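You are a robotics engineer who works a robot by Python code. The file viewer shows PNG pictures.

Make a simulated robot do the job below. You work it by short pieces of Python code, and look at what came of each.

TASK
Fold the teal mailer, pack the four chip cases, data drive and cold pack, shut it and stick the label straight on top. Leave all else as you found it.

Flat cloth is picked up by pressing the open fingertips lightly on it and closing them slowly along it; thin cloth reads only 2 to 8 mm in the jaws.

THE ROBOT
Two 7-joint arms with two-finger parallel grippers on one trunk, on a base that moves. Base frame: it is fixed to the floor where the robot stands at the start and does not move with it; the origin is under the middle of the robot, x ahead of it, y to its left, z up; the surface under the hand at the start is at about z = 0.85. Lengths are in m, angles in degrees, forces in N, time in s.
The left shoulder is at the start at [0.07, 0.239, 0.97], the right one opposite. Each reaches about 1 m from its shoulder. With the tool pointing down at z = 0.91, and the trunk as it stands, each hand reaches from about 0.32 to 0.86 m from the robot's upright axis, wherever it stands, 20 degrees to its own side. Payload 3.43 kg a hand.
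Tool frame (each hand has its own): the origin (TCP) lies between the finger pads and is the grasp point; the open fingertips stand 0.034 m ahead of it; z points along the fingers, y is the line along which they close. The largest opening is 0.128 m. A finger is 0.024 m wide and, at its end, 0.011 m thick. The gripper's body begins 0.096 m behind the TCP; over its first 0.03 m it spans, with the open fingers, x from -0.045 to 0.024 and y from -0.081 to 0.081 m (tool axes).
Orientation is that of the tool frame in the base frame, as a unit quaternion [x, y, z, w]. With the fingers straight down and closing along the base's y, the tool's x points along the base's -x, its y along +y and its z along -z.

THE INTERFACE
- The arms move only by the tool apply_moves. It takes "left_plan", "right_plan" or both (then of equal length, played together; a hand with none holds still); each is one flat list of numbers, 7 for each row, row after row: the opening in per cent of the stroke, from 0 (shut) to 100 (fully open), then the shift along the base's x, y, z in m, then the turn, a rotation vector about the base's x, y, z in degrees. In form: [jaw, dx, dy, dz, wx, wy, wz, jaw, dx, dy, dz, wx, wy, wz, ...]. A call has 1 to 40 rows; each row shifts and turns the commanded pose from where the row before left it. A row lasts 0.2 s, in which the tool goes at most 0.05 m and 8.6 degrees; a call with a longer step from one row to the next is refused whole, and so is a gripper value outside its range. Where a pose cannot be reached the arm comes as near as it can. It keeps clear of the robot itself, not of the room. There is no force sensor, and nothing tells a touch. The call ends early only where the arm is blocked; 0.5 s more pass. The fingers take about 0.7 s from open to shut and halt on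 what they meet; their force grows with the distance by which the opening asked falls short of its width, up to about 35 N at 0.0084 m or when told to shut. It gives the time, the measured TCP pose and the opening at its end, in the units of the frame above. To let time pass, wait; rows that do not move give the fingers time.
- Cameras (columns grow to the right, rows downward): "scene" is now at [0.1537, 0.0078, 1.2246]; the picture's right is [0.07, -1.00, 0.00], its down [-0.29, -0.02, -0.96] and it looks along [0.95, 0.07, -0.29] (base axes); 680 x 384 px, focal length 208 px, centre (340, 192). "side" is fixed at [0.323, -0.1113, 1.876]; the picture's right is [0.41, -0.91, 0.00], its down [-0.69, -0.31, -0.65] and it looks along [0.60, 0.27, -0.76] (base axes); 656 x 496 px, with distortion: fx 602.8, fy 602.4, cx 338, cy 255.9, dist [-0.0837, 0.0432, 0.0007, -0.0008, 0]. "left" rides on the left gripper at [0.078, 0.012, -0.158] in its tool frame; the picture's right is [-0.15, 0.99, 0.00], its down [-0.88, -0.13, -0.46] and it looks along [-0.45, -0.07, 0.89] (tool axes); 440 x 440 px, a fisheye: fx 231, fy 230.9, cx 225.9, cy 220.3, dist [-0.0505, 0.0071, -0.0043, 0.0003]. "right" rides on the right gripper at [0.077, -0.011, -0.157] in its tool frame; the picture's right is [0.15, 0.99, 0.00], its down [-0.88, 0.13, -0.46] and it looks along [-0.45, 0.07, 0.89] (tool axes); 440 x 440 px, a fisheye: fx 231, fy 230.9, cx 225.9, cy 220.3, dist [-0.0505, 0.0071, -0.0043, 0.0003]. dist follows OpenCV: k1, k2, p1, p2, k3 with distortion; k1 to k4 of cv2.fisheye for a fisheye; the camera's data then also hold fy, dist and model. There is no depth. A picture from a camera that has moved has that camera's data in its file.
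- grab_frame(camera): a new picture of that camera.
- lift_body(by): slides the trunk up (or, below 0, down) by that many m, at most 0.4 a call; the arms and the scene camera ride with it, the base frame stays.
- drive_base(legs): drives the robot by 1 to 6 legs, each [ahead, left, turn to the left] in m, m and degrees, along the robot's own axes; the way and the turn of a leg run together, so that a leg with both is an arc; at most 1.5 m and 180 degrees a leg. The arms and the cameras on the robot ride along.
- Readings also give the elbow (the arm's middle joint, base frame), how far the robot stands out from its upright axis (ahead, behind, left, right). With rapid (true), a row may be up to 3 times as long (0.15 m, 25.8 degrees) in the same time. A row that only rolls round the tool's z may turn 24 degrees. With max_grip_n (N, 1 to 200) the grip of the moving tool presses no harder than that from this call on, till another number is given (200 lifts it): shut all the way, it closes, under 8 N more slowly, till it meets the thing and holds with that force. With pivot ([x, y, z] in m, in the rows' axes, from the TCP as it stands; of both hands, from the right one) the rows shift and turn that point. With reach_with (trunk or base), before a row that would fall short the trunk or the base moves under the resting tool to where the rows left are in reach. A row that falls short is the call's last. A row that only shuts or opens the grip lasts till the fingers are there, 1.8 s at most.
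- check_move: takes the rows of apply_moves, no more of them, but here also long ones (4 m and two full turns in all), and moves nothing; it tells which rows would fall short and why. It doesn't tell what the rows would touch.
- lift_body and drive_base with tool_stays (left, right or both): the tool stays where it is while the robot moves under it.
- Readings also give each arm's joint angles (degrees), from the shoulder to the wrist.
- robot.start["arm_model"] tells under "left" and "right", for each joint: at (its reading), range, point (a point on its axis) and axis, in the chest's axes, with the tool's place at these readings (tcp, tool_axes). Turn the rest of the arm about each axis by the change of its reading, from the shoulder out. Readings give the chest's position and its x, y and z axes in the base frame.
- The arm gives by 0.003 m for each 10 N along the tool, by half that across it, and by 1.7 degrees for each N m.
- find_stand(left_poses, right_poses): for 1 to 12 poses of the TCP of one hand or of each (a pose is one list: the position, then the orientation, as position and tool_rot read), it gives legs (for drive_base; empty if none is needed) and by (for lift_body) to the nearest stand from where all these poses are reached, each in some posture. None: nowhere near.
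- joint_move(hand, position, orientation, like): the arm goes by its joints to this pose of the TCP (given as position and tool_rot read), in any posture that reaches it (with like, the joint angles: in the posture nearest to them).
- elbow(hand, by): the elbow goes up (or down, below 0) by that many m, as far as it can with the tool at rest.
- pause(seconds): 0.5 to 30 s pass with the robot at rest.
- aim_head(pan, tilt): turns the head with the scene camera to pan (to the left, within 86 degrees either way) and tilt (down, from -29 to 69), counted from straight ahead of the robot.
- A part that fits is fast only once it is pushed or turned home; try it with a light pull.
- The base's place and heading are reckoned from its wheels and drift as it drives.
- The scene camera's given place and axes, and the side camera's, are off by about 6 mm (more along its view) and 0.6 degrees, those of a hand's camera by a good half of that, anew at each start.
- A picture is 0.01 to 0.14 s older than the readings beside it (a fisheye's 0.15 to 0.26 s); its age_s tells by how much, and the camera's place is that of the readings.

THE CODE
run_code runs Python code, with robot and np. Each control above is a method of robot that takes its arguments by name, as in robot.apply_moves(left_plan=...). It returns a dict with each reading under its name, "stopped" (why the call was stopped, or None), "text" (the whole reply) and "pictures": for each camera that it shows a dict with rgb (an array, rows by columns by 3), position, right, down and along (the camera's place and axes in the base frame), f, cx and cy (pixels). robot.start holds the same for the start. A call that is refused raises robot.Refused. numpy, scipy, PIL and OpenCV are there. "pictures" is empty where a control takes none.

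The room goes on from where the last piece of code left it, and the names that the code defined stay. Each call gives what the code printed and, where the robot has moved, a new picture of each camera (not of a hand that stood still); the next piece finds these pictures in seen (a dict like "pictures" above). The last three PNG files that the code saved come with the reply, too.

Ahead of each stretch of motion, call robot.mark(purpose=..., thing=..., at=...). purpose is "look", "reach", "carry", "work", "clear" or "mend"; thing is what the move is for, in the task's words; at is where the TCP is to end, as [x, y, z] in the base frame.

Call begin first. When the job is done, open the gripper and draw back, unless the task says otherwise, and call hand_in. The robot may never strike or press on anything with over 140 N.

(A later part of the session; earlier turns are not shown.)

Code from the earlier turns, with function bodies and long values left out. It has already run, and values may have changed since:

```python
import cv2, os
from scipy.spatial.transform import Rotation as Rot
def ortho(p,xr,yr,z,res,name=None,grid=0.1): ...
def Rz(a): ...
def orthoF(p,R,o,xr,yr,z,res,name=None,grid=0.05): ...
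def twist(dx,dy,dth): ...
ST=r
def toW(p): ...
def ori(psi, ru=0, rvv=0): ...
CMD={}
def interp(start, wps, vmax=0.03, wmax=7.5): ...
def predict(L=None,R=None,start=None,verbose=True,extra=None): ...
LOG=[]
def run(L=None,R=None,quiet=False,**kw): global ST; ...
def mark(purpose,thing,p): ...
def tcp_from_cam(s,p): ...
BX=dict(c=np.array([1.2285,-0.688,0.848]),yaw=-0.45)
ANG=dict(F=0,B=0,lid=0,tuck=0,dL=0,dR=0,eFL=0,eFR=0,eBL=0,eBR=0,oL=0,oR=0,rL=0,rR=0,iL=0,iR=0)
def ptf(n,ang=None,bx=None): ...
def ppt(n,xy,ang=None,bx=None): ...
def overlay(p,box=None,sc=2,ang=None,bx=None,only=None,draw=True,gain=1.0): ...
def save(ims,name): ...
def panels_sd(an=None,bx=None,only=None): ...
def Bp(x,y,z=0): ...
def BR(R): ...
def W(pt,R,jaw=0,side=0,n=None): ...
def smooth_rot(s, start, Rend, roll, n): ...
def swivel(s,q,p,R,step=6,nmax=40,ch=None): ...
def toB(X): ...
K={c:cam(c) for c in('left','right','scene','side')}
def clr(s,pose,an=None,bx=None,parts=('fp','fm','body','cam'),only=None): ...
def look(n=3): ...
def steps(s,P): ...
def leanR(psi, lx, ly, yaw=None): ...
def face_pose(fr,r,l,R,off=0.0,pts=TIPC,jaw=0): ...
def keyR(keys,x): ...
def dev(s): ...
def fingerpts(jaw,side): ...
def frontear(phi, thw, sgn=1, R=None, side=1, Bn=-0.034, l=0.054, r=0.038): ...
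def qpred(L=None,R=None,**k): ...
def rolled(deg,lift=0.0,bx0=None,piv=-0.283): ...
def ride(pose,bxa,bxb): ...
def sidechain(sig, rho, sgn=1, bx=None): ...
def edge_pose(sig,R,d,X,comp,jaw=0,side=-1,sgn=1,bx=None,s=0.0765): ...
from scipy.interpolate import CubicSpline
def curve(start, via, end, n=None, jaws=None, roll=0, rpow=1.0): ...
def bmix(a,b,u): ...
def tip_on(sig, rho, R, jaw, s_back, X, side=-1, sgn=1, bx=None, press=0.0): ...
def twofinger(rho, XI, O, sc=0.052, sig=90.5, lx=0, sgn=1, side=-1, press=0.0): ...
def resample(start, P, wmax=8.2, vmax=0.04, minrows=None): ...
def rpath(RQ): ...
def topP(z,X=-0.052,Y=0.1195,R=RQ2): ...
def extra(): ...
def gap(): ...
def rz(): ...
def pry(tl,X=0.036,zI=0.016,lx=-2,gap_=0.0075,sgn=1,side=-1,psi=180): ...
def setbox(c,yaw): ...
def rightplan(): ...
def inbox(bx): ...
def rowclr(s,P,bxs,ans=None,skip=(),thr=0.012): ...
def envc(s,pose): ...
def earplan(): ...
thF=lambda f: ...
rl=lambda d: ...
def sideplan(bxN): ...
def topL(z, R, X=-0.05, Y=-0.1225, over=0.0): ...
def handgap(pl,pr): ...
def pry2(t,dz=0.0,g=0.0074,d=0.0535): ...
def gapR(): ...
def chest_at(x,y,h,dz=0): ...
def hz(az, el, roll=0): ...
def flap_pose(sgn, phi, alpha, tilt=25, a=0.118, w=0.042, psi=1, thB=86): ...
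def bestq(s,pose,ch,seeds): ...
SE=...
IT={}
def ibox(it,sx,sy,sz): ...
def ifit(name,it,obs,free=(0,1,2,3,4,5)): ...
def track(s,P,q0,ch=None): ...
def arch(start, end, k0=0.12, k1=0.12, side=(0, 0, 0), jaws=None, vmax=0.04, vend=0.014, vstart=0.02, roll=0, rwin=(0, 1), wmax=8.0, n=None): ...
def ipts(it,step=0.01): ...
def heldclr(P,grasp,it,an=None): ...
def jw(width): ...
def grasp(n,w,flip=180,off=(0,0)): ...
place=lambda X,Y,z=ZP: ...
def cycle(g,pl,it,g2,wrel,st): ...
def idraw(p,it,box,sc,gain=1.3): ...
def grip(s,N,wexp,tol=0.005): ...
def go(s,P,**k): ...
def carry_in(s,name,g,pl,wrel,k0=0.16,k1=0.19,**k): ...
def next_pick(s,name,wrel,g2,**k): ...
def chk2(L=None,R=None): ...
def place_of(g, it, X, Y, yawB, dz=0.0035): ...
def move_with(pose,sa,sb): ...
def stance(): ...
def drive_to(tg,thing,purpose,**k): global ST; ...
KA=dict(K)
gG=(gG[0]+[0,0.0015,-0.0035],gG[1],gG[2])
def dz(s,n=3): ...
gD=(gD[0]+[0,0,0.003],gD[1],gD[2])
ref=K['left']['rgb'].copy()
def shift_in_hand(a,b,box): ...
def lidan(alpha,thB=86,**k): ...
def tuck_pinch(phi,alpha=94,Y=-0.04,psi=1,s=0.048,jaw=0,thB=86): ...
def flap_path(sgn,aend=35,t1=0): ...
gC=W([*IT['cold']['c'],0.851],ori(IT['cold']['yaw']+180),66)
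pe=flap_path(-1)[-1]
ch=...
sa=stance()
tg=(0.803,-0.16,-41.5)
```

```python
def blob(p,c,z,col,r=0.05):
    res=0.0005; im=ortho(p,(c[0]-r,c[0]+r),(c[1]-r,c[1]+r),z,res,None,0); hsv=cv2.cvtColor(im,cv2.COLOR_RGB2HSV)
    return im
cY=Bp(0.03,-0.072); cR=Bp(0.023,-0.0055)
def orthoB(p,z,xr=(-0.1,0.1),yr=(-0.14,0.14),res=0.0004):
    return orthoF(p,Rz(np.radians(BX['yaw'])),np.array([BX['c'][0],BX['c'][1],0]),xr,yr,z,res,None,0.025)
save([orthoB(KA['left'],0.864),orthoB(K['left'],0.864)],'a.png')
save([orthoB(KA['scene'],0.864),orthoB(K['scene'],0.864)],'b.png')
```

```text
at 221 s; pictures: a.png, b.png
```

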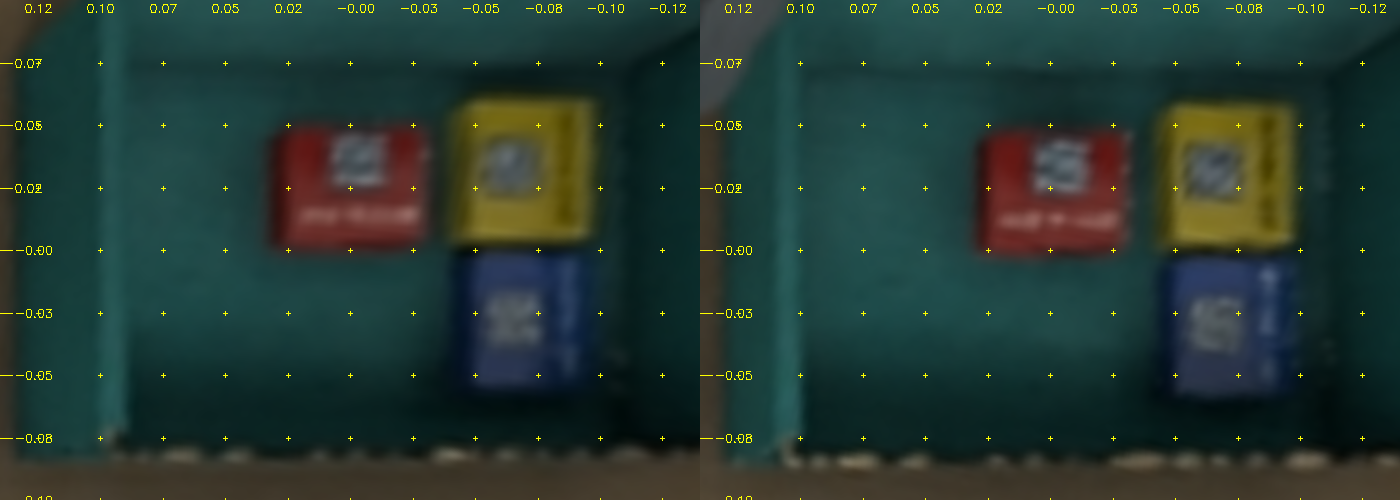

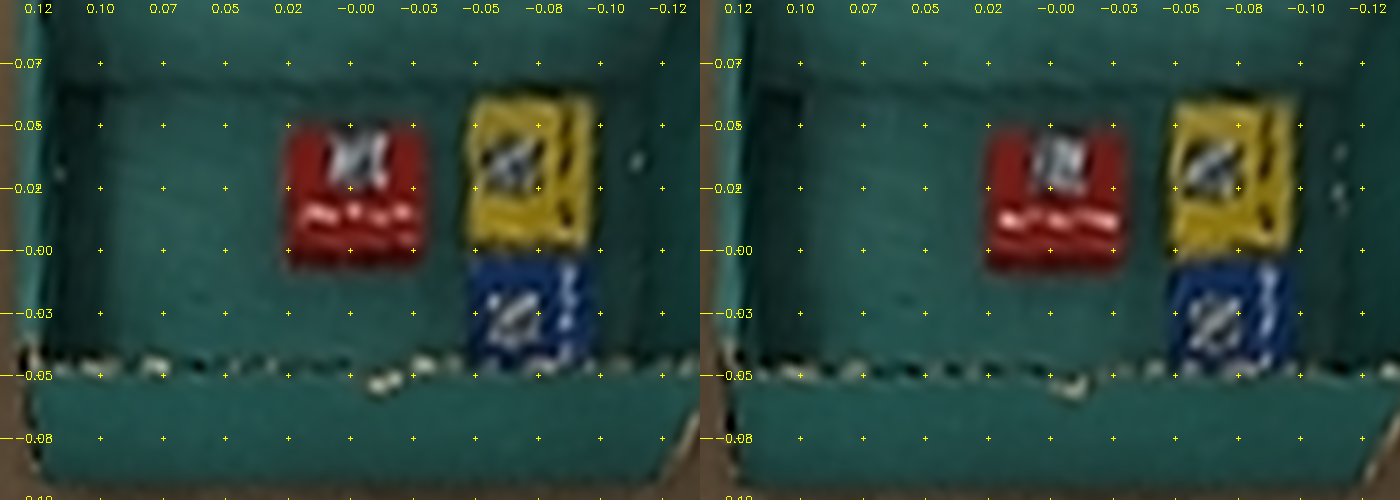

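```python
BX['c']=BX['c']+BR(np.array([-0.002,-0.0007,0]))
for s,b in(('left',[0.0005,0,0]),('right',[0.0005,-0.0015,0.002])):
    CMD[s]=(CMD[s][0]+dev(s)-b,CMD[s][1],0)
ex=panels_sd(only=['lid','tuck','dL','dR'])
pG=place(-0.031,-0.003,0.8535)
A=arch(CMD['right'],pG,np.array([0.03,0,-0.05]),0.15,vstart=0.03,vend=0.011)
s1=predict(None,A,extra=ex)
waitR=W(Bp(0.0,-0.26,0.24),leanR(100,0,-8),jw(0.060))
Rw=arch((pG[0],pG[1],jw(0.06)),waitR,0.17,BR(np.array([0,0.06,-0.02])),vstart=0.025,vend=0.03,rwin=(0.25,1))
pD=place(0.0,0.068,0.8525)
Ld=arch(CMD['left'],pD,np.array([-0.01,-0.04,-0.01]),0.17,vstart=0.012,vend=0.011,n=len(Rw)+2)
s2=predict(Ld,Rw,start=s1,extra=ex); print(len(A),len(Rw),len(Ld),rowclr('right',Rw,BX,skip=('base',),thr=0.015),rowclr('left',[(p,R,46) for p,R,j in Ld],BX,skip=('base',),thr=0.012))
```

```text
rows 10 close: {}
  right q [  79.   12.  -97.   88. -101.   80. -116.] elbow [ 0.966 -0.709  1.186] ikerr 0.0
rows 16 close: {'lbody:lid': (0.044, 15), 'lbody:tuck': (0.051, 12), 'lbody:dL': (0.051, 15), 'larm:lid': (0.054, 15), 'larm:tuck': (0.05, 15), 'rbody:tuck': (0.059, 7)}
  left q [  85.   24. -106.   94.  -96.   72.  -96.] elbow [ 1.414 -0.192  1.228] ikerr 0.0001
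  right q [ 96.  38. -86.  82. -80.  94. -68.] elbow [ 0.803 -0.799  1.31 ] ikerr 0.0
10 14 16 [] [(11, {'rL': 0.007, 'iL': 0.007}), (12, {'rL': 0.011, 'iL': 0.011}), (13, {'eFL': 0.008, 'eBL': 0.008, 'oL': 0.012, 'rL': 0.007, 'iL': 0.006}), (14, {'eFL': 0.008, 'eBL': 0.008, 'oL': 0.011, 'rL': 0.006, 'iL': 0.006}), (15, {'eFL': 0.008, 'eBL': 0.008, 'oL': 0.011, 'rL': 0.006, 'iL': 0.006})]
at 221 s; pictures: none, as the robot has not moved
```

```python
Ld=arch(CMD['left'],pD,np.array([-0.015,-0.05,-0.0]),0.21,vstart=0.012,vend=0.011,n=len(Rw)+2)
predict(Ld,Rw,start=s1,extra=ex); print(rowclr('left',[(p,R,46) for p,R,j in Ld],BX,skip=('base',),thr=0.012)[:2])
mark('carry','green chip case',pG[0]); ok=go('right',A,quiet=True); d_=dev('right'); print('green dev',(d_*1000).round(1),ST['right_opening'])
look(2); im=overlay(K['right'],(100,60,400,330),3,gain=1.5,draw=False)
if ok and d_[2]<0.0055:
    go('right',[(pG[0],pG[1],jw(0.06))],quiet=True); print(ST['right_opening'],ST['left_opening'])
    mark('carry','data drive',pD[0]); ok=run(Ld,Rw)
look(3); save([im,overlay(K['left'],(40,60,400,330),3,gain=1.5,draw=False)],'a.png')
```

```text
rows 16 close: {'lbody:lid': (0.044, 15), 'lbody:tuck': (0.051, 12), 'lbody:dL': (0.051, 15), 'larm:lid': (0.054, 15), 'larm:tuck': (0.05, 15), 'rbody:tuck': (0.059, 7)}
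  left q [  85.   24. -106.   94.  -96.   72.  -96.] elbow [ 1.414 -0.193  1.228] ikerr 0.0
  right q [ 96.  38. -86.  82. -80.  94. -68.] elbow [ 0.803 -0.799  1.31 ] ikerr 0.0
[(11, {'rL': 0.009, 'iL': 0.009}), (12, {'rL': 0.011, 'iL': 0.011})]
green dev [-0.6 -1.1  7.3] 0.055
at 223 s; pictures: scene, right, side, a.png
```

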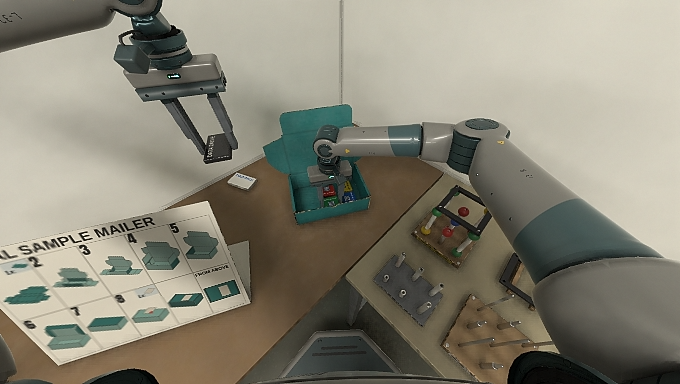

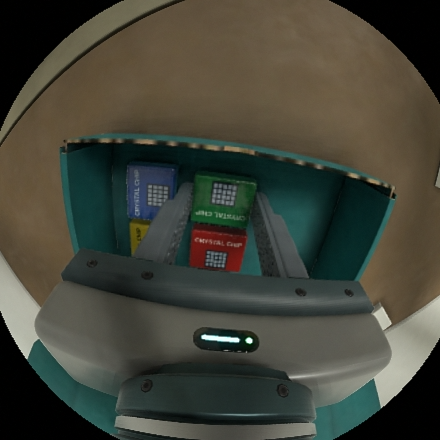

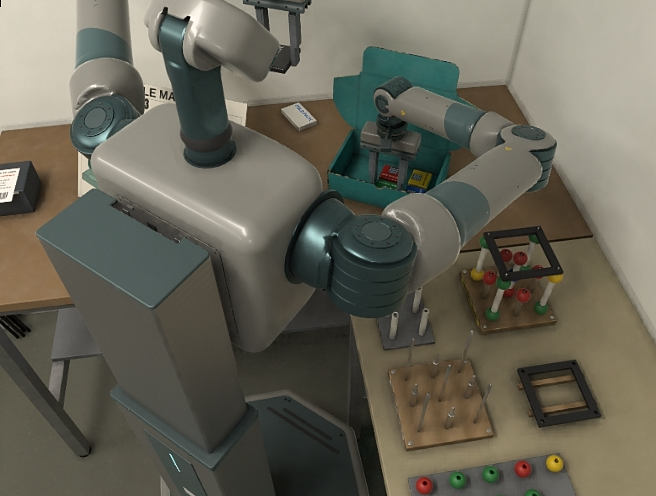

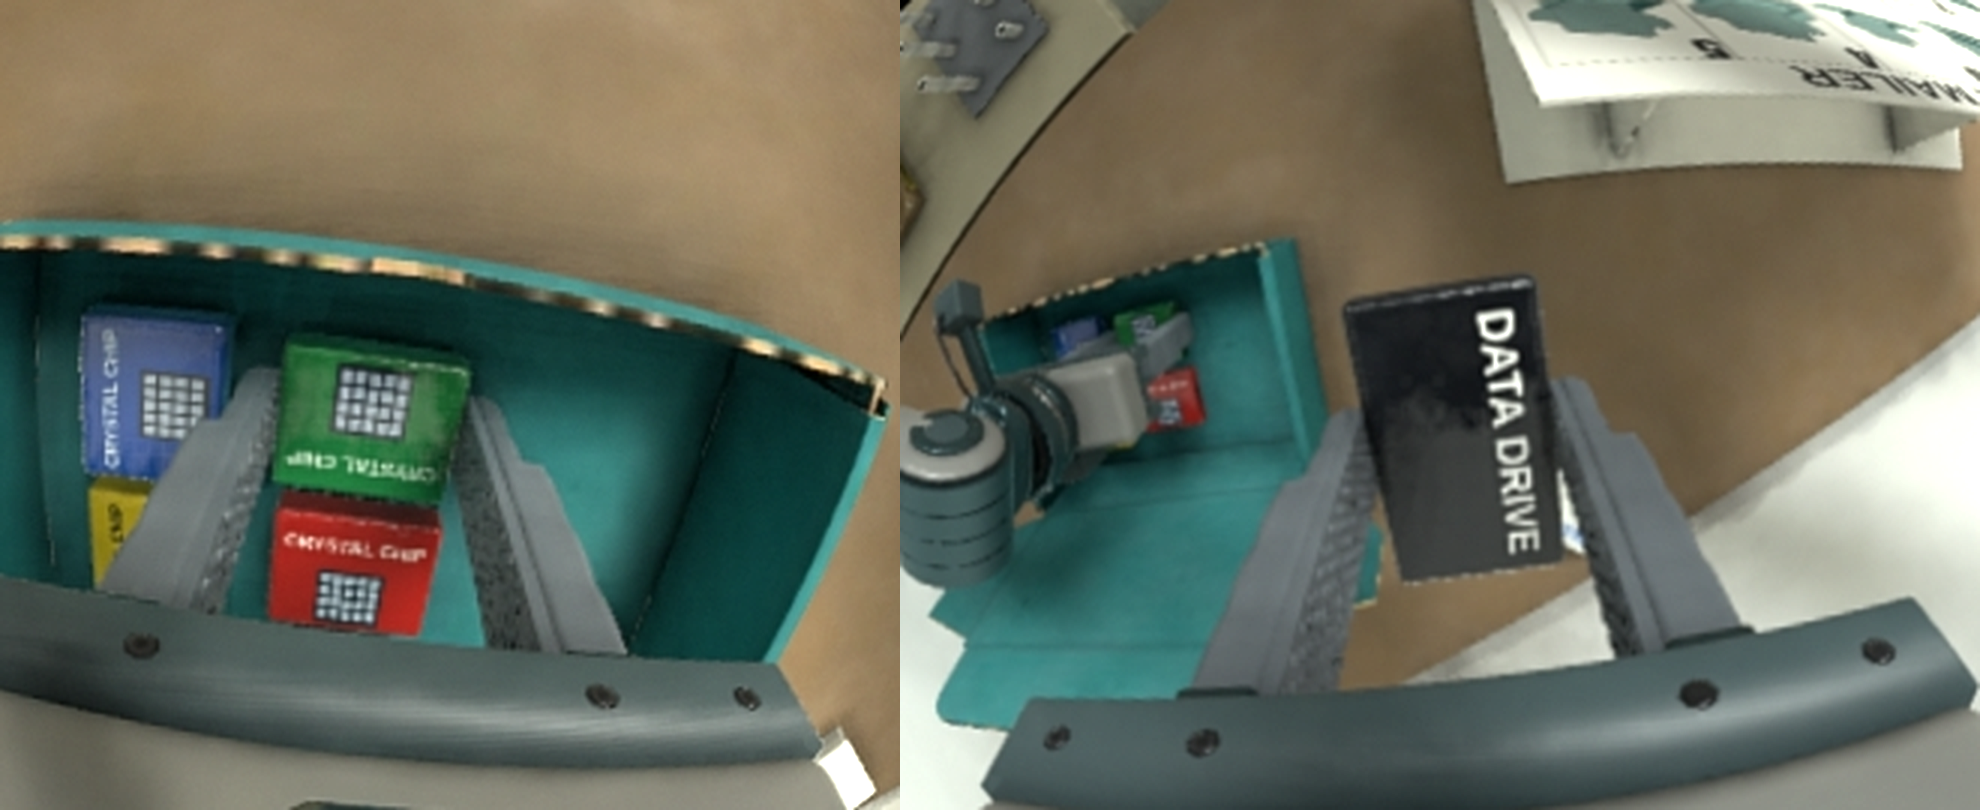

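```python
print(ST['text']); 
for i in range(3):
    p2,_=tcp_from_cam('right',toW(robot.grab_frame(camera='right')['pictures']['right'])); print(((p2-CMD['right'][0])*1000).round(1))
look(6); save([overlay(K['right'],(120,150,290,280),7,gain=1.8,draw=False),overlay(K['side'],(370,150,440,205),10,gain=1.5,draw=False)],'a.png')
```

```text
time: 223.3
left_position: [1.3215, 0.4621, 1.205]
left_tool_rot: [-0.044, 0.999, -0.001, 0.002]
left_opening: 0.0531
left_joint angles: [113.5, 49.2, -93.5, 113.3, -70.5, 96.9, -100.4]
left_elbow: [1.2008, 0.7766, 1.3897]
right_position: [1.3513, 0.2129, 0.8953]
right_tool_rot: [-0.026, 1.0, 0.002, 0.003]
right_opening: 0.055
right_joint angles: [79.6, 12.9, -96.4, 88.8, -100.4, 80.8, -115.3]
right_elbow: [1.1916, -0.0832, 1.1912]
right joints allow a turn about the tool's z of: [300.0, -50.0]
trunk travel left (down, up): [-0.752, 0.188]
robot x, y, heading: [0.7597, 0.2973, -9.6]
stands out: [0.643, 0.299, 0.615, 0.371]
chest position: [0.7651, 0.2993, 1.271]
chest axes: [[0.9859, -0.1675, -0.0027], [0.1675, 0.9859, -0.0007], [0.0028, 0.0002, 1.0]]
head pan, tilt: [-2.0, 50.0]
[-0.4 -1.1  6.8]
[-0.4 -1.1  6.8]
[-0.4 -1.1  6.8]
at 223 s; pictures: a.png
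```

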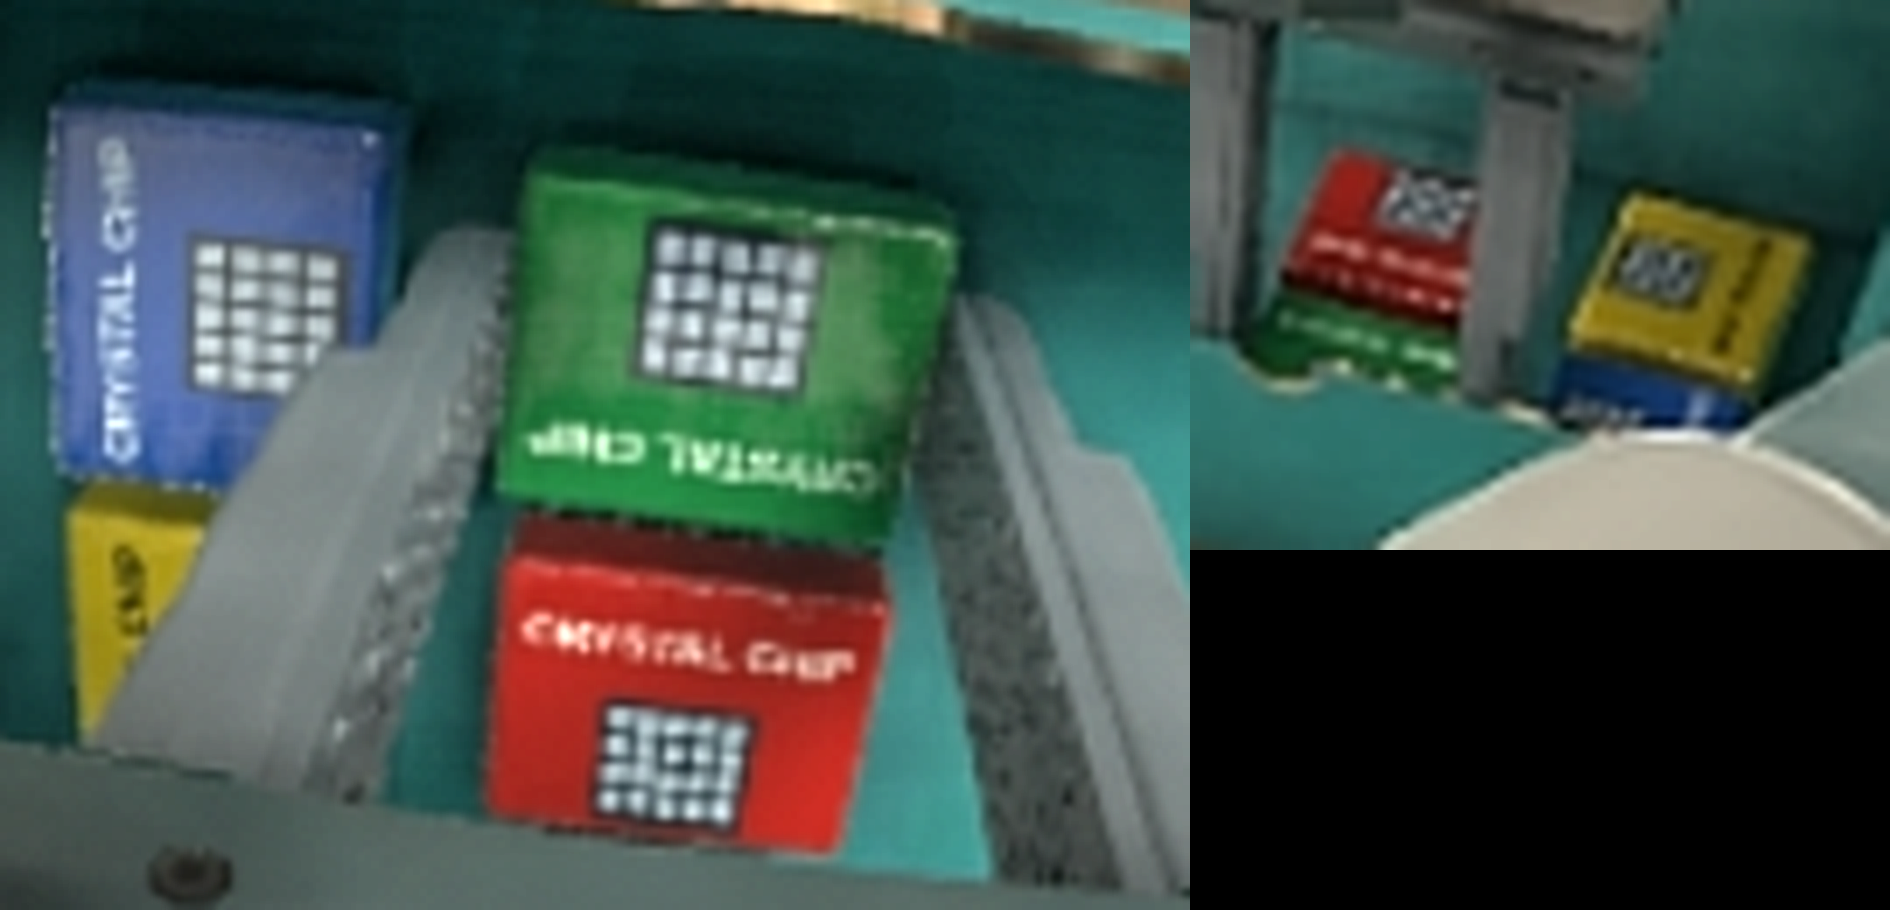

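```python
r0=(pG[0]+[0,0,0.006],pG[1],0); go('right',[r0],quiet=True)
r1=(r0[0],r0[1],jw(0.06)); go('right',[r1],quiet=True); print(ST['right_opening'],ST['left_opening'])
Rw=arch(r1,waitR,0.17,BR(np.array([0,0.06,-0.02])),vstart=0.025,vend=0.03,rwin=(0.25,1))
mark('carry','data drive',pD[0]); ok=run(Ld,Rw)
look(3); save([overlay(K['left'],(40,60,400,330),3,gain=1.5,draw=False),idraw(K['scene'],IT['cold'],(215,160,270,200),12)],'a.png')
```

```text
0.06 0.0531
t 229.6
  left p [ 1.3174 -0.4991  0.8872] dev [ 0.9 -0.4  0.7] cam [0.4 1.  1. ] deg [-0.  -0.3  0.1] open 0.0531 q [  86   24 -106   94  -96   72  -95] el [ 1.41 -0.19  1.23]
  right p [ 1.1533 -0.7879  1.1283] dev [-0.4  1.   4.1] cam [-0.3 -0.7  1.5] deg [ 0.3 -0.2 -0.3] open 0.06 q [ 96  38 -86  82 -80  94 -67] el [ 0.8  -0.8   1.31]
at 230 s; pictures: scene, right, left, side, a.png
```

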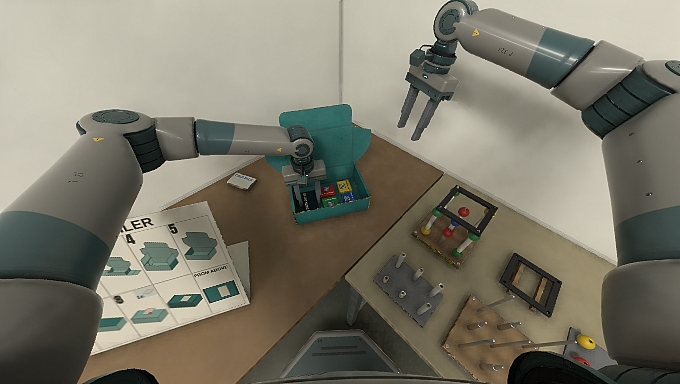

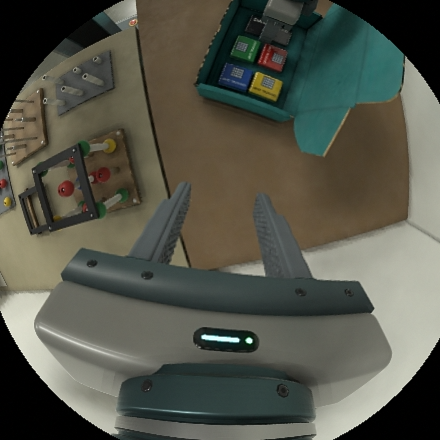

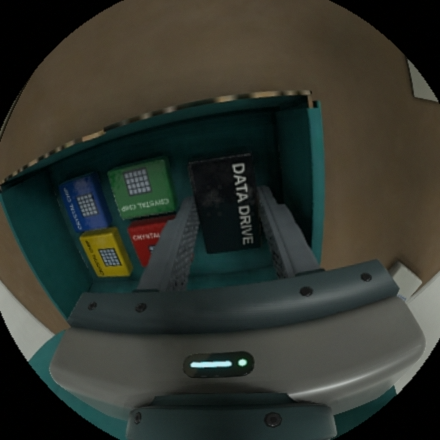

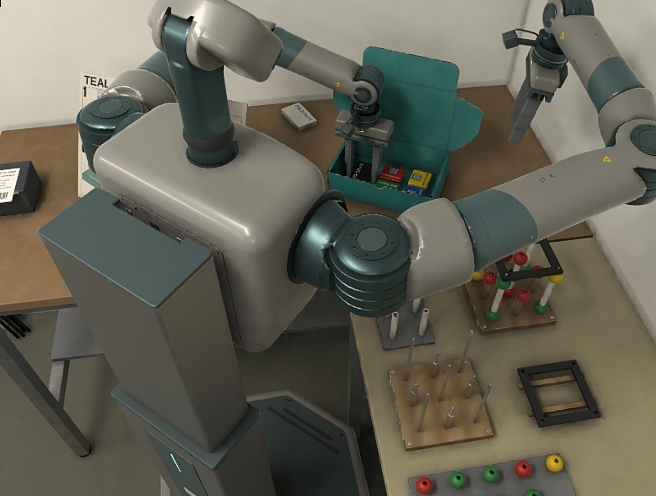

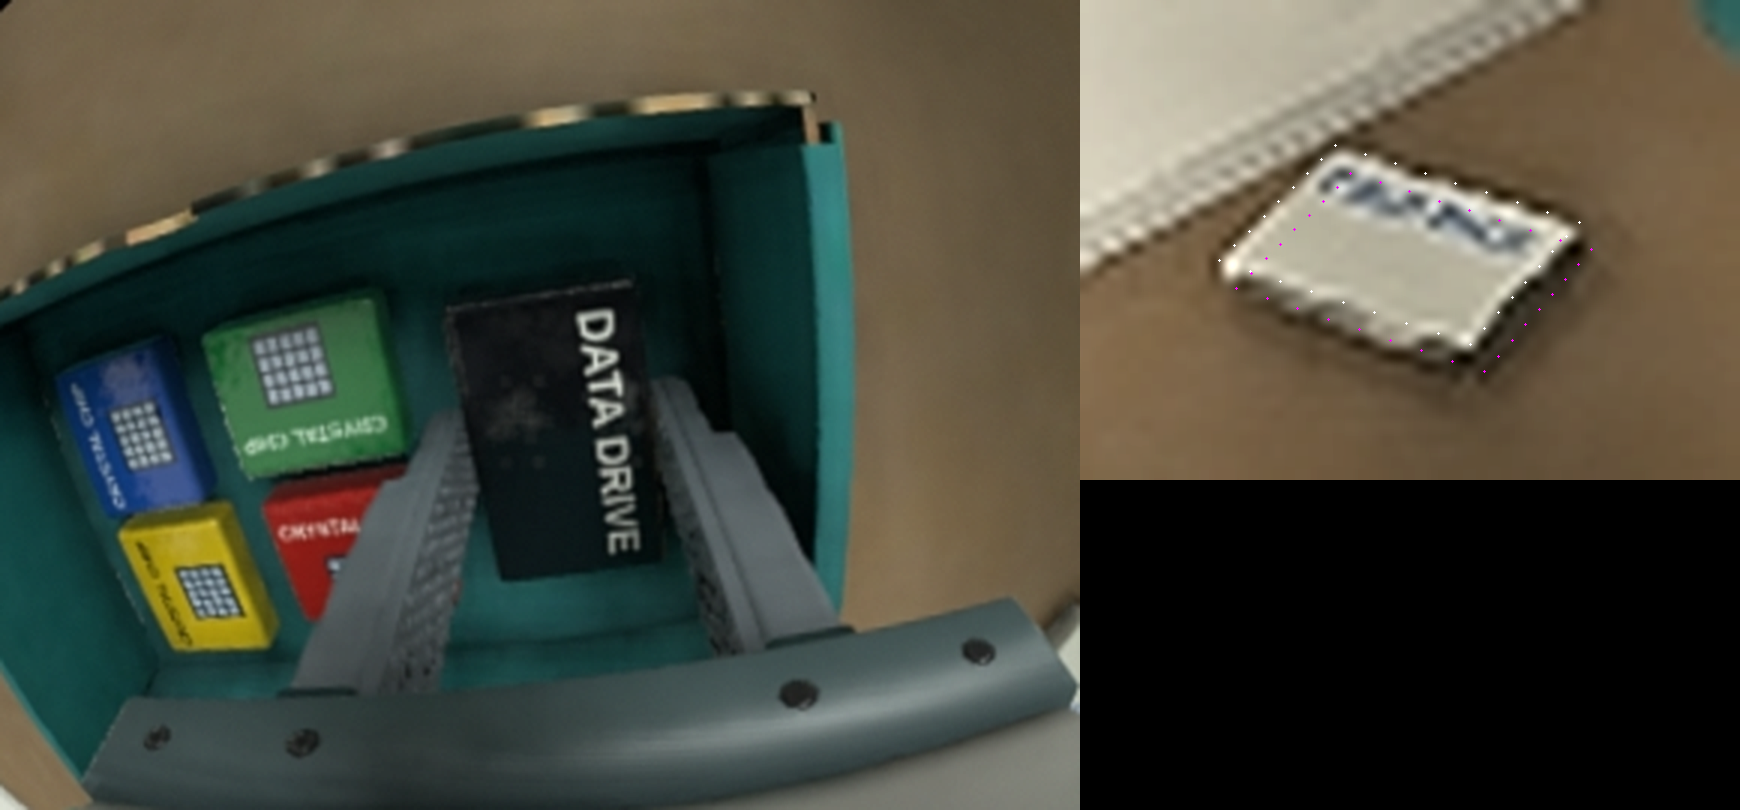

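```python
IT['cold']['c']=np.array([1.579,-0.3665]); IT['cold']['d']=np.array([0.099,0.058,0.017])
gC=W([*IT['cold']['c'],0.8512],ori(IT['cold']['yaw']+180),jw(0.086))
r1=(CMD['left'][0],CMD['left'][1],jw(0.058))
pC=place(0.0,-0.038,0.8512+0.0027+0.0155+0.001)
for sd,k0,k1 in(((-0.0,0.0),0.3,0.3),((-0.03,0.06),0.2,0.2),((-0.04,0.08),0.24,0.22),((-0.03,0.08),0.26,0.26)):
    sv=BR(np.array([*sd,0]))
    P=arch(r1,gC,k0,k1,side=sv,jaws=([0,0.25,0.6,1],[r1[2],r1[2],gC[2],gC[2]]),rwin=(0.3,0.85),vstart=0.025,vend=0.011)
    s,st=qpred(P,None,extra=ex); print(sd,k0,len(P),s,rowclr('left',P,BX,skip=('base','lid','tuck','dL'),thr=0.006))
    P2=arch((gC[0],gC[1],0),pC,k1,k0,side=sv*1.3,rwin=(0.15,0.7),vend=0.011)
    s,st=qpred(P2,None,start=st,extra=ex); print('   back',len(P2),s,heldclr(P2,gC,IT['cold']))
```

```text
(-0.0, 0.0) 0.3 18 rows 18 close: {'l:wallB': (0.045, 15), 'larm:wallB': (0.048, 17), 'lfm:lid': (0.018, 7), 'lfm:tuck': (0.016, 7), 'lfm:dL': (0.015, 7), 'lbody:lid': (0.046, 0), 'lbody:tuck': (0.04, 4), 'lbody:dL': (0.052, 0), 'lcam:dL': (0.036, 17), 'larm:tuck': (0.052, 0)}  left q [ 85.  40. -106.  68. -87.  71. -85.] elbow [ 1.442 -0.077 1.23 ] ikerr 0.0  []
   back 20 rows 20 close: {'l:wallB': (0.045, 0), 'larm:wallB': (0.048, 0), 'lfp:tuck': (0.018, 9), 'lfm:lid': (0.014, 9), 'lfm:tuck': (0.005, 9), 'lbody:lid': (0.045, 19), 'lbody:tuck': (0.045, 14), 'lcam:dL': (0.036, 0), 'larm:tuck': (0.051, 19)}  left q [ 86.  10. -105.  81. -91.  74. -96.] elbow [ 1.363 -0.282 1.235] ikerr 0.0  {'lid': (-0.001, 11), 'tuck': (-0.001, 11), 'dL': (0.011, 6)}
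(-0.03, 0.06) 0.2 16 rows 16 close: {'l:wallB': (0.045, 14), 'larm:sign': (0.059, 15), 'larm:wallB': (0.048, 15), 'lfm:dL': (0.006, 7), 'lbody:lid': (0.047, 0), 'lbody:tuck': (0.029, 5), 'lbody:dL': (0.049, 2), 'lcam:dL': (0.036, 15), 'larm:tuck': (0.053, 0)}  left q [ 85.  40. -105.  68. -87.  71. -85.] elbow [ 1.442 -0.077 1.229] ikerr 0.0  [(0, {'rL': 0.005, 'iL': 0.004}), (1, {'eFL': 0.003, 'eBL': 0.003, 'oL': 0.006, 'rL': 0.0, 'iL': -0.0})]
   back 17 rows 17 close: {'l:wallB': (0.045, 0), 'larm:wallB': (0.048, 0), 'lbody:lid': (0.045, 16), 'lbody:tuck': (0.011, 7), 'lcam:dL': (0.037, 0), 'larm:tuck': (0.051, 16)}  left q [ 86.  10. -105.  81. -91.  74. -96.] elbow [ 1.363 -0.281 1.233] ikerr 0.0  {'lid': (0.005, 8), 'dL': (-0.001, 8)}
(-0.04, 0.08) 0.24 17 rows 17 close: {'l:wallB': (0.045, 15), 'larm:wallB': (0.048, 16), 'lfm:dL': (0.016, 7), 'lbody:lid': (0.047, 0), 'lbody:tuck': (0.046, 4), 'lbody:dL': (0.052, 0), 'lcam:dL': (0.036, 16), 'larm:tuck': (0.053, 0)}  left q [ 85.  40. -106.  68. -87.  71. -85.] elbow [ 1.442 -0.077 1.23 ] ikerr 0.0  [(0, {'rL': 0.005, 'iL': 0.004}), (1, {'eFL': 0.005, 'eBL': 0.006, 'rL': 0.002, 'iL': 0.002})]
   back 18 rows 18 close: {'l:wallB': (0.045, 0), 'larm:wallB': (0.048, 0), 'lbody:lid': (0.045, 17), 'lbody:tuck': (0.035, 8), 'lcam:dL': (0.037, 0), 'larm:tuck': (0.051, 17)}  left q [ 86.  10. -105.  81. -91.  74. -96.] elbow [ 1.363 -0.281 1.234] ikerr 0.0  {'lid': (0.017, 9), 'dL': (0.002, 8)}
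(-0.03, 0.08) 0.26 18 rows 18 close: {'l:wallB': (0.045, 15), 'larm:wallB': (0.048, 17), 'lfm:dL': (0.016, 7), 'lbody:lid': (0.046, 0), 'lbody:tuck': (0.045, 4), 'lbody:dL': (0.052, 0), 'lcam:dL': (0.036, 17), 'larm:tuck': (0.052, 0)}  left q [ 85.  40. -106.  68. -87.  71. -85.] elbow [ 1.442 -0.077 1.23 ] ikerr 0.0  [(0, {'rL': 0.006, 'iL': 0.005}), (1, {'rL': 0.004, 'iL': 0.004})]
   back 19 rows 19 close: {'l:wallB': (0.045, 0), 'larm:wallB': (0.048, 0), 'lbody:lid': (0.045, 18), 'lbody:tuck': (0.05, 9), 'lcam:dL': (0.037, 0), 'larm:tuck': (0.051, 18)}  left q [ 86.  10. -105.  81. -91.  74. -96.] elbow [ 1.363 -0.281 1.234] ikerr 0.0  {'lid': (0.015, 9), 'tuck': (0.02, 9), 'dL': (0.003, 9)}
at 230 s; pictures: none, as the robot has not moved
```

```python
from scipy.interpolate import PchipInterpolator
def vpath(start,via,end,jaws=None,vmax=0.04,vend=0.012,vstart=0.02,roll=0,rwin=(0,1),wmax=8.0,n=None,Rk=None):
    pts=np.array([start[0]+start[1][:,2]*0.034]+list(via)+[end[0]+end[1][:,2]*0.034]); s=np.r_[0,np.cumsum(np.linalg.norm(np.diff(pts,axis=0),axis=1))]
    t=np.linspace(0,1,400); X=CubicSpline(s/s[-1],pts,bc_type='natural')(t)
    u=np.clip((t-rwin[0])/(rwin[1]-rwin[0]),0,1); h=0.5*u+0.5*u*u*(3-2*u)
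    sw,ph=smooth_rot(None,start[1],end[1],roll,0)
    Rf=(lambda hk:Rot.from_rotvec(sw*hk).as_matrix()@start[1]@Rz(ph*hk))
    Rs_=Rot.from_matrix(np.array([Rf(x) for x in h])); da=np.degrees((Rs_[1:]*Rs_[:-1].inv()).magnitude())
    ds=np.linalg.norm(np.diff(X,axis=0),axis=1); s=np.r_[0,np.cumsum(ds)]; sm=(s[1:]+s[:-1])/2
    vl=np.minimum(vmax,np.minimum(vstart+0.6*sm,vend+0.55*(s[-1]-sm)))
    c=np.r_[0,np.cumsum(np.maximum(ds/vl,da/wmax))]; n=max(n or 0,int(np.ceil(c[-1]))); out=[]
    for k in range(1,n+1):
        tk=np.interp(c[-1]*k/n,c,t); R=Rf(np.interp(tk,t,h)); x=np.array([np.interp(tk,t,X[:,i]) for i in range(3)])
        out.append((x-R[:,2]*0.034,R,end[2] if jaws is None else float(np.interp(tk,jaws[0],jaws[1]))))
    return out
cB=toB(gC[0]); print(cB)
P=vpath(r1,[Bp(0,0.068,0.045),Bp(-0.001,0.072,0.09),Bp(0.0,0.13,0.135),Bp(0.02,0.22,0.14),Bp(0.08,0.29,0.115),Bp(cB[0]-0.012,cB[1],0.055)],gC,jaws=([0,0.25,0.6,1],[r1[2],r1[2],gC[2],gC[2]]),rwin=(0.35,0.88),vstart=0.025)
s,st=qpred(P,None,extra=ex); print(len(P),steps('left',P),s,rowclr('left',P,BX,skip=('base','lid','tuck','dL'),thr=0.006))
P2=vpath((gC[0],gC[1],0),[Bp(cB[0]-0.008,cB[1],0.05),Bp(0.085,0.30,0.105),Bp(0.005,0.23,0.13),Bp(-0.005,0.11,0.13),Bp(0,0.0,0.105),Bp(0,-0.035,0.06)],pC,rwin=(0.12,0.55))
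s,st=qpred(P2,None,start=st,extra=ex); print('   back',len(P2),s,heldclr(P2,gC,IT['cold']))
```

```text
[0.1642 0.3118 0.0347]
15 (np.float64(0.038), np.float64(7.7)) rows 15 close: {'l:wallB': (0.045, 14), 'larm:sign': (0.058, 14), 'larm:wallB': (0.048, 14), 'lbody:lid': (0.046, 0), 'lbody:tuck': (0.051, 0), 'lbody:dL': (0.052, 0), 'lcam:dL': (0.036, 14), 'larm:tuck': (0.052, 0)}  left q [ 84.  40. -105.  68. -87.  71. -85.] elbow [ 1.442 -0.077 1.228] ikerr 0.0  []
   back 17 rows 17 close: {'l:wallB': (0.047, 0), 'larm:wallB': (0.05, 0), 'lbody:lid': (0.045, 16), 'lbody:tuck': (0.05, 13), 'lbody:dL': (0.055, 4), 'lcam:dL': (0.036, 0), 'larm:tuck': (0.051, 16)}  left q [ 86.  10. -105.  81. -92.  74. -96.] elbow [ 1.363 -0.281 1.232] ikerr 0.0  {}
at 230 s; pictures: none, as the robot has not moved
```

```python
mark('reach','cold pack',gC[0]); ok=go('left',[r1]+P)
look(3); save([idraw(K['left'],IT['cold'],(110,100,340,300),3.6),overlay(K['right'],(180,0,340,140),5,gain=1.5,draw=False)],'a.png')
```

```text
t 234.7
  left p [ 1.5814 -0.366   0.8868] dev [2.4 0.5 1.6] cam [ 3.4 -0.9  0.6] deg [ 0.2 -0.1 -0. ] open 0.0859 q [  83   40 -103   68  -89   72  -85] el [ 1.44 -0.07  1.23]
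  right p [ 1.1545 -0.7874  1.1273] dev [0.8 1.4 3.1] cam [1.9 0.6 1.6] deg [ 0.2 -0.2 -0.3] open 0.06 q [ 96  38 -86  83 -80  94 -67] el [ 0.8  -0.8   1.31]
at 235 s; pictures: scene, left, side, a.png
```

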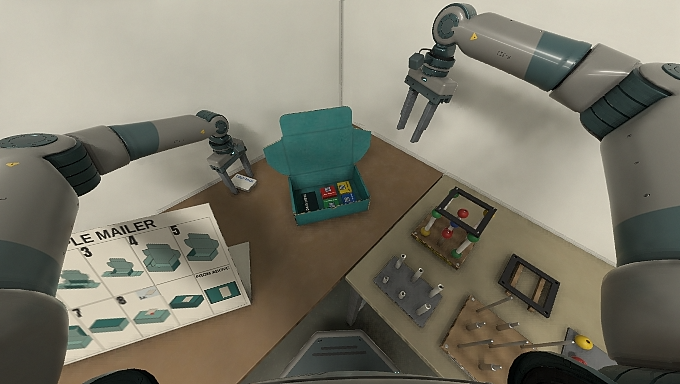

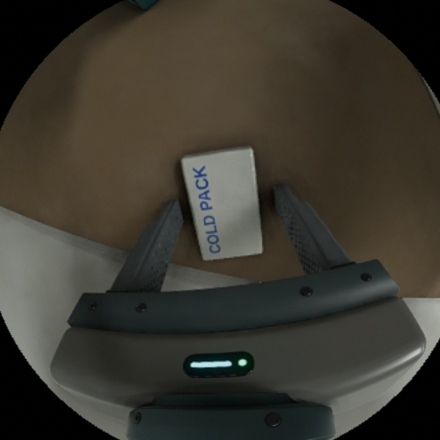

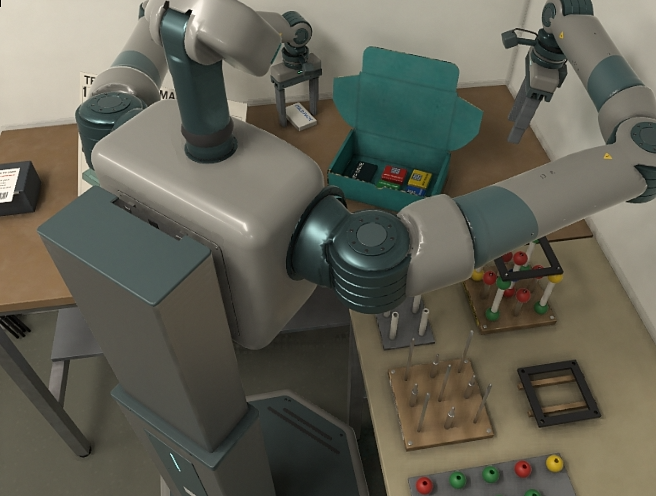

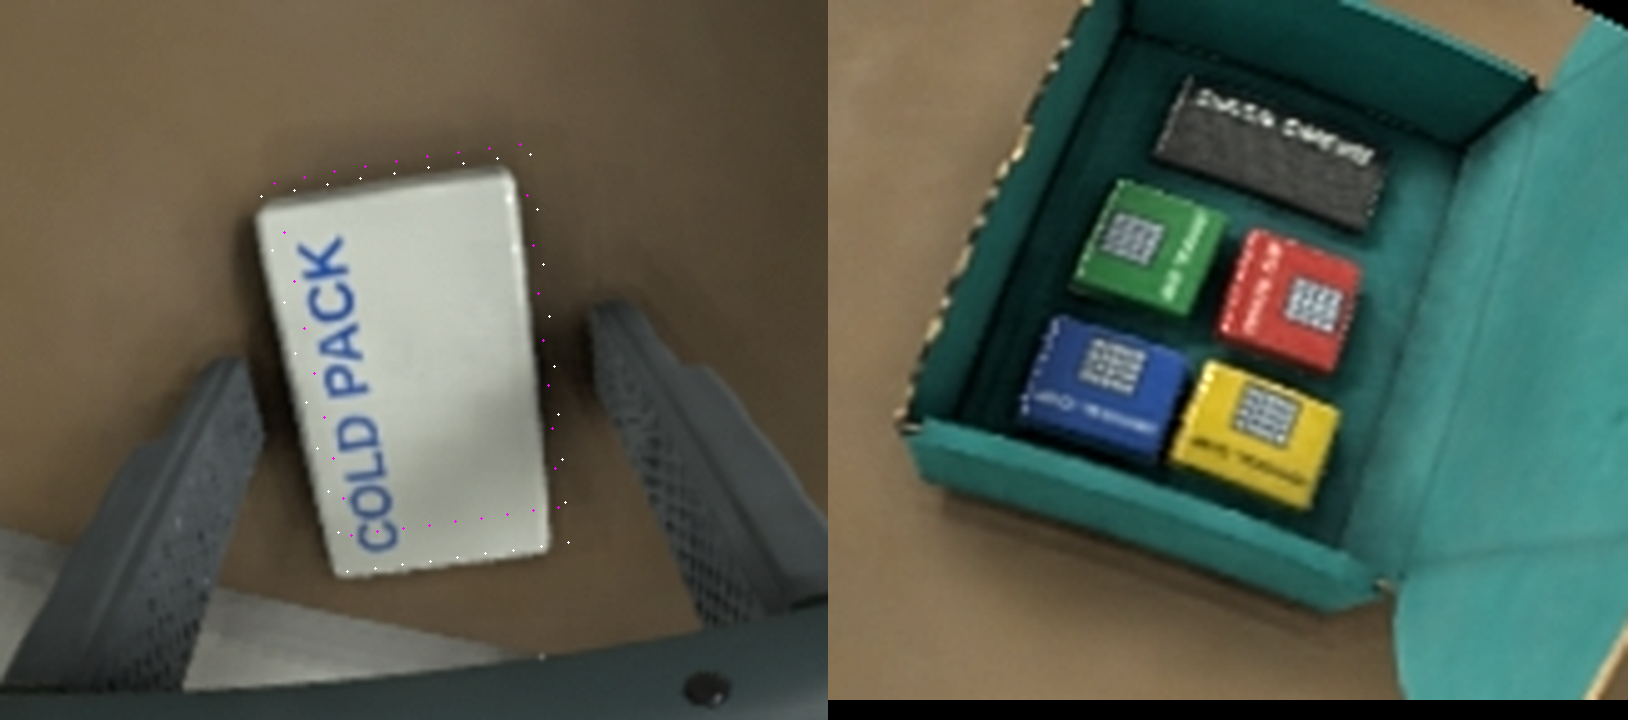

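```python
if grip('left',26,0.057,0.006):
    mark('carry','cold pack',pC[0]); ok=go('left',P2)
look(3); save([overlay(K['left'],(40,60,400,330),3,gain=1.5,draw=False),overlay(K['right'],(180,0,340,140),5,gain=1.5,draw=False)],'a.png')
```

```text
grip left 0.0574
t 241.2
  left p [ 1.2643 -0.5898  0.904 ] dev [-0.3  1.4 -0.4] cam [1.6 2.2 0.3] deg [ 0.1 -0.1  0. ] open 0.0 q [  85   11 -102   82  -94   76  -95] el [ 1.36 -0.27  1.22]
  right p [ 1.1529 -0.789   1.1269] dev [-0.8 -0.2  2.7] cam [-0.4  0.5  1.5] deg [ 0.3 -0.2 -0.3] open 0.06 q [ 96  38 -86  82 -80  94 -67] el [ 0.8  -0.8   1.31]
at 241 s; pictures: scene, left, side, a.png
```

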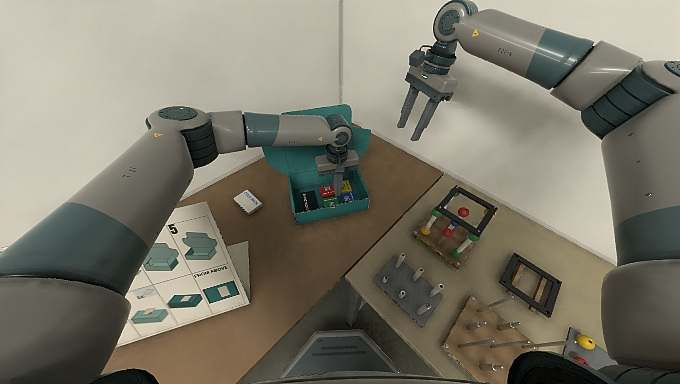

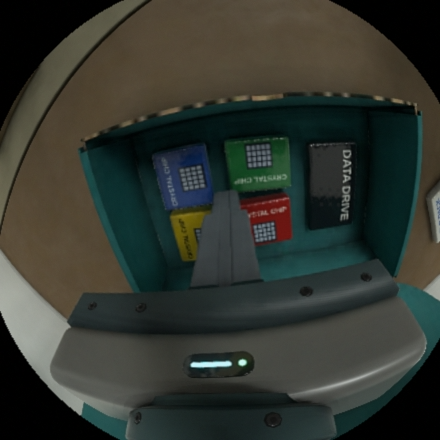

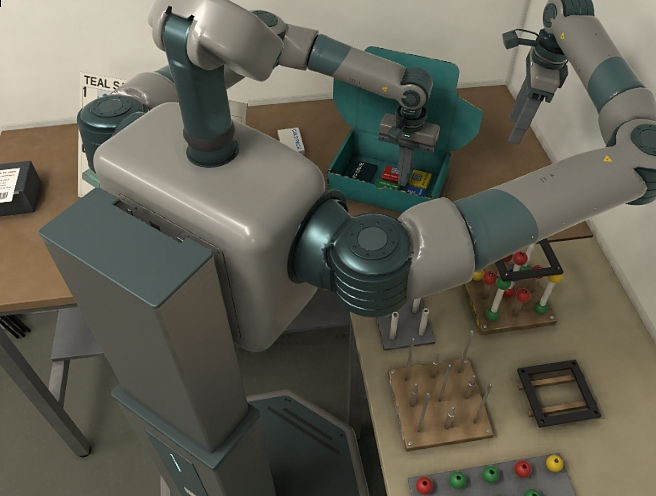

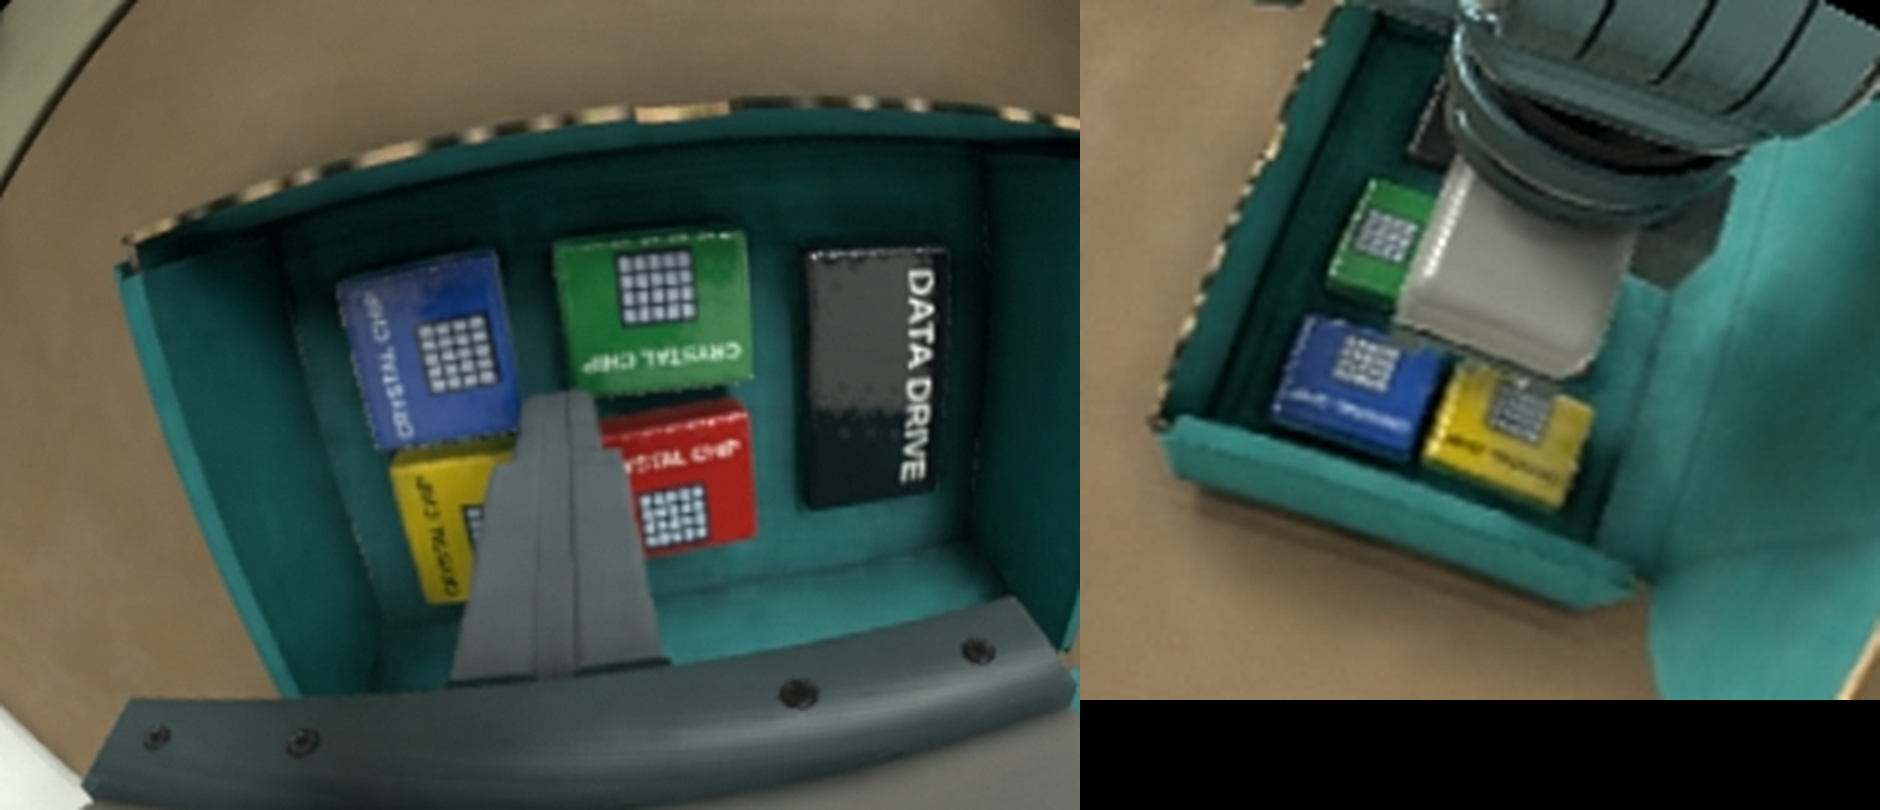

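```python
look(8)
save([overlay(K['scene'],(225,182,272,222),16,draw=False,gain=1.1),overlay(K['side'],(266,118,320,165),14,draw=False,gain=1.1)],'b.png')
print([(l['time'],l['left_opening'],l['right_opening']) for l in LOG[-22:]])
```

```text
[(188.3, 0.084, 0.0684), (189.4, 0.084, 0.055), (192.3, 0.084, 0.055), (195.1, 0.084, 0.0777), (201.2, 0.0819, 0.0777), (202.8, 0.0534, 0.0777), (206.0, 0.0, 0.0796), (206.8, 0.0, 0.0796), (208.3, 0.0, 0.055), (211.4, 0.08, 0.0552), (212.1, 0.08, 0.0552), (212.9, 0.0655, 0.0552), (213.7, 0.0531, 0.0552), (214.6, 0.0531, 0.0552), (217.6, 0.0531, 0.0552), (223.3, 0.0531, 0.055), (224.7, 0.0531, 0.0548), (225.2, 0.0531, 0.06), (229.6, 0.0531, 0.06), (234.7, 0.0859, 0.06), (236.5, 0.0574, 0.06), (241.2, 0.0, 0.06)]
at 241 s; pictures: b.png
```

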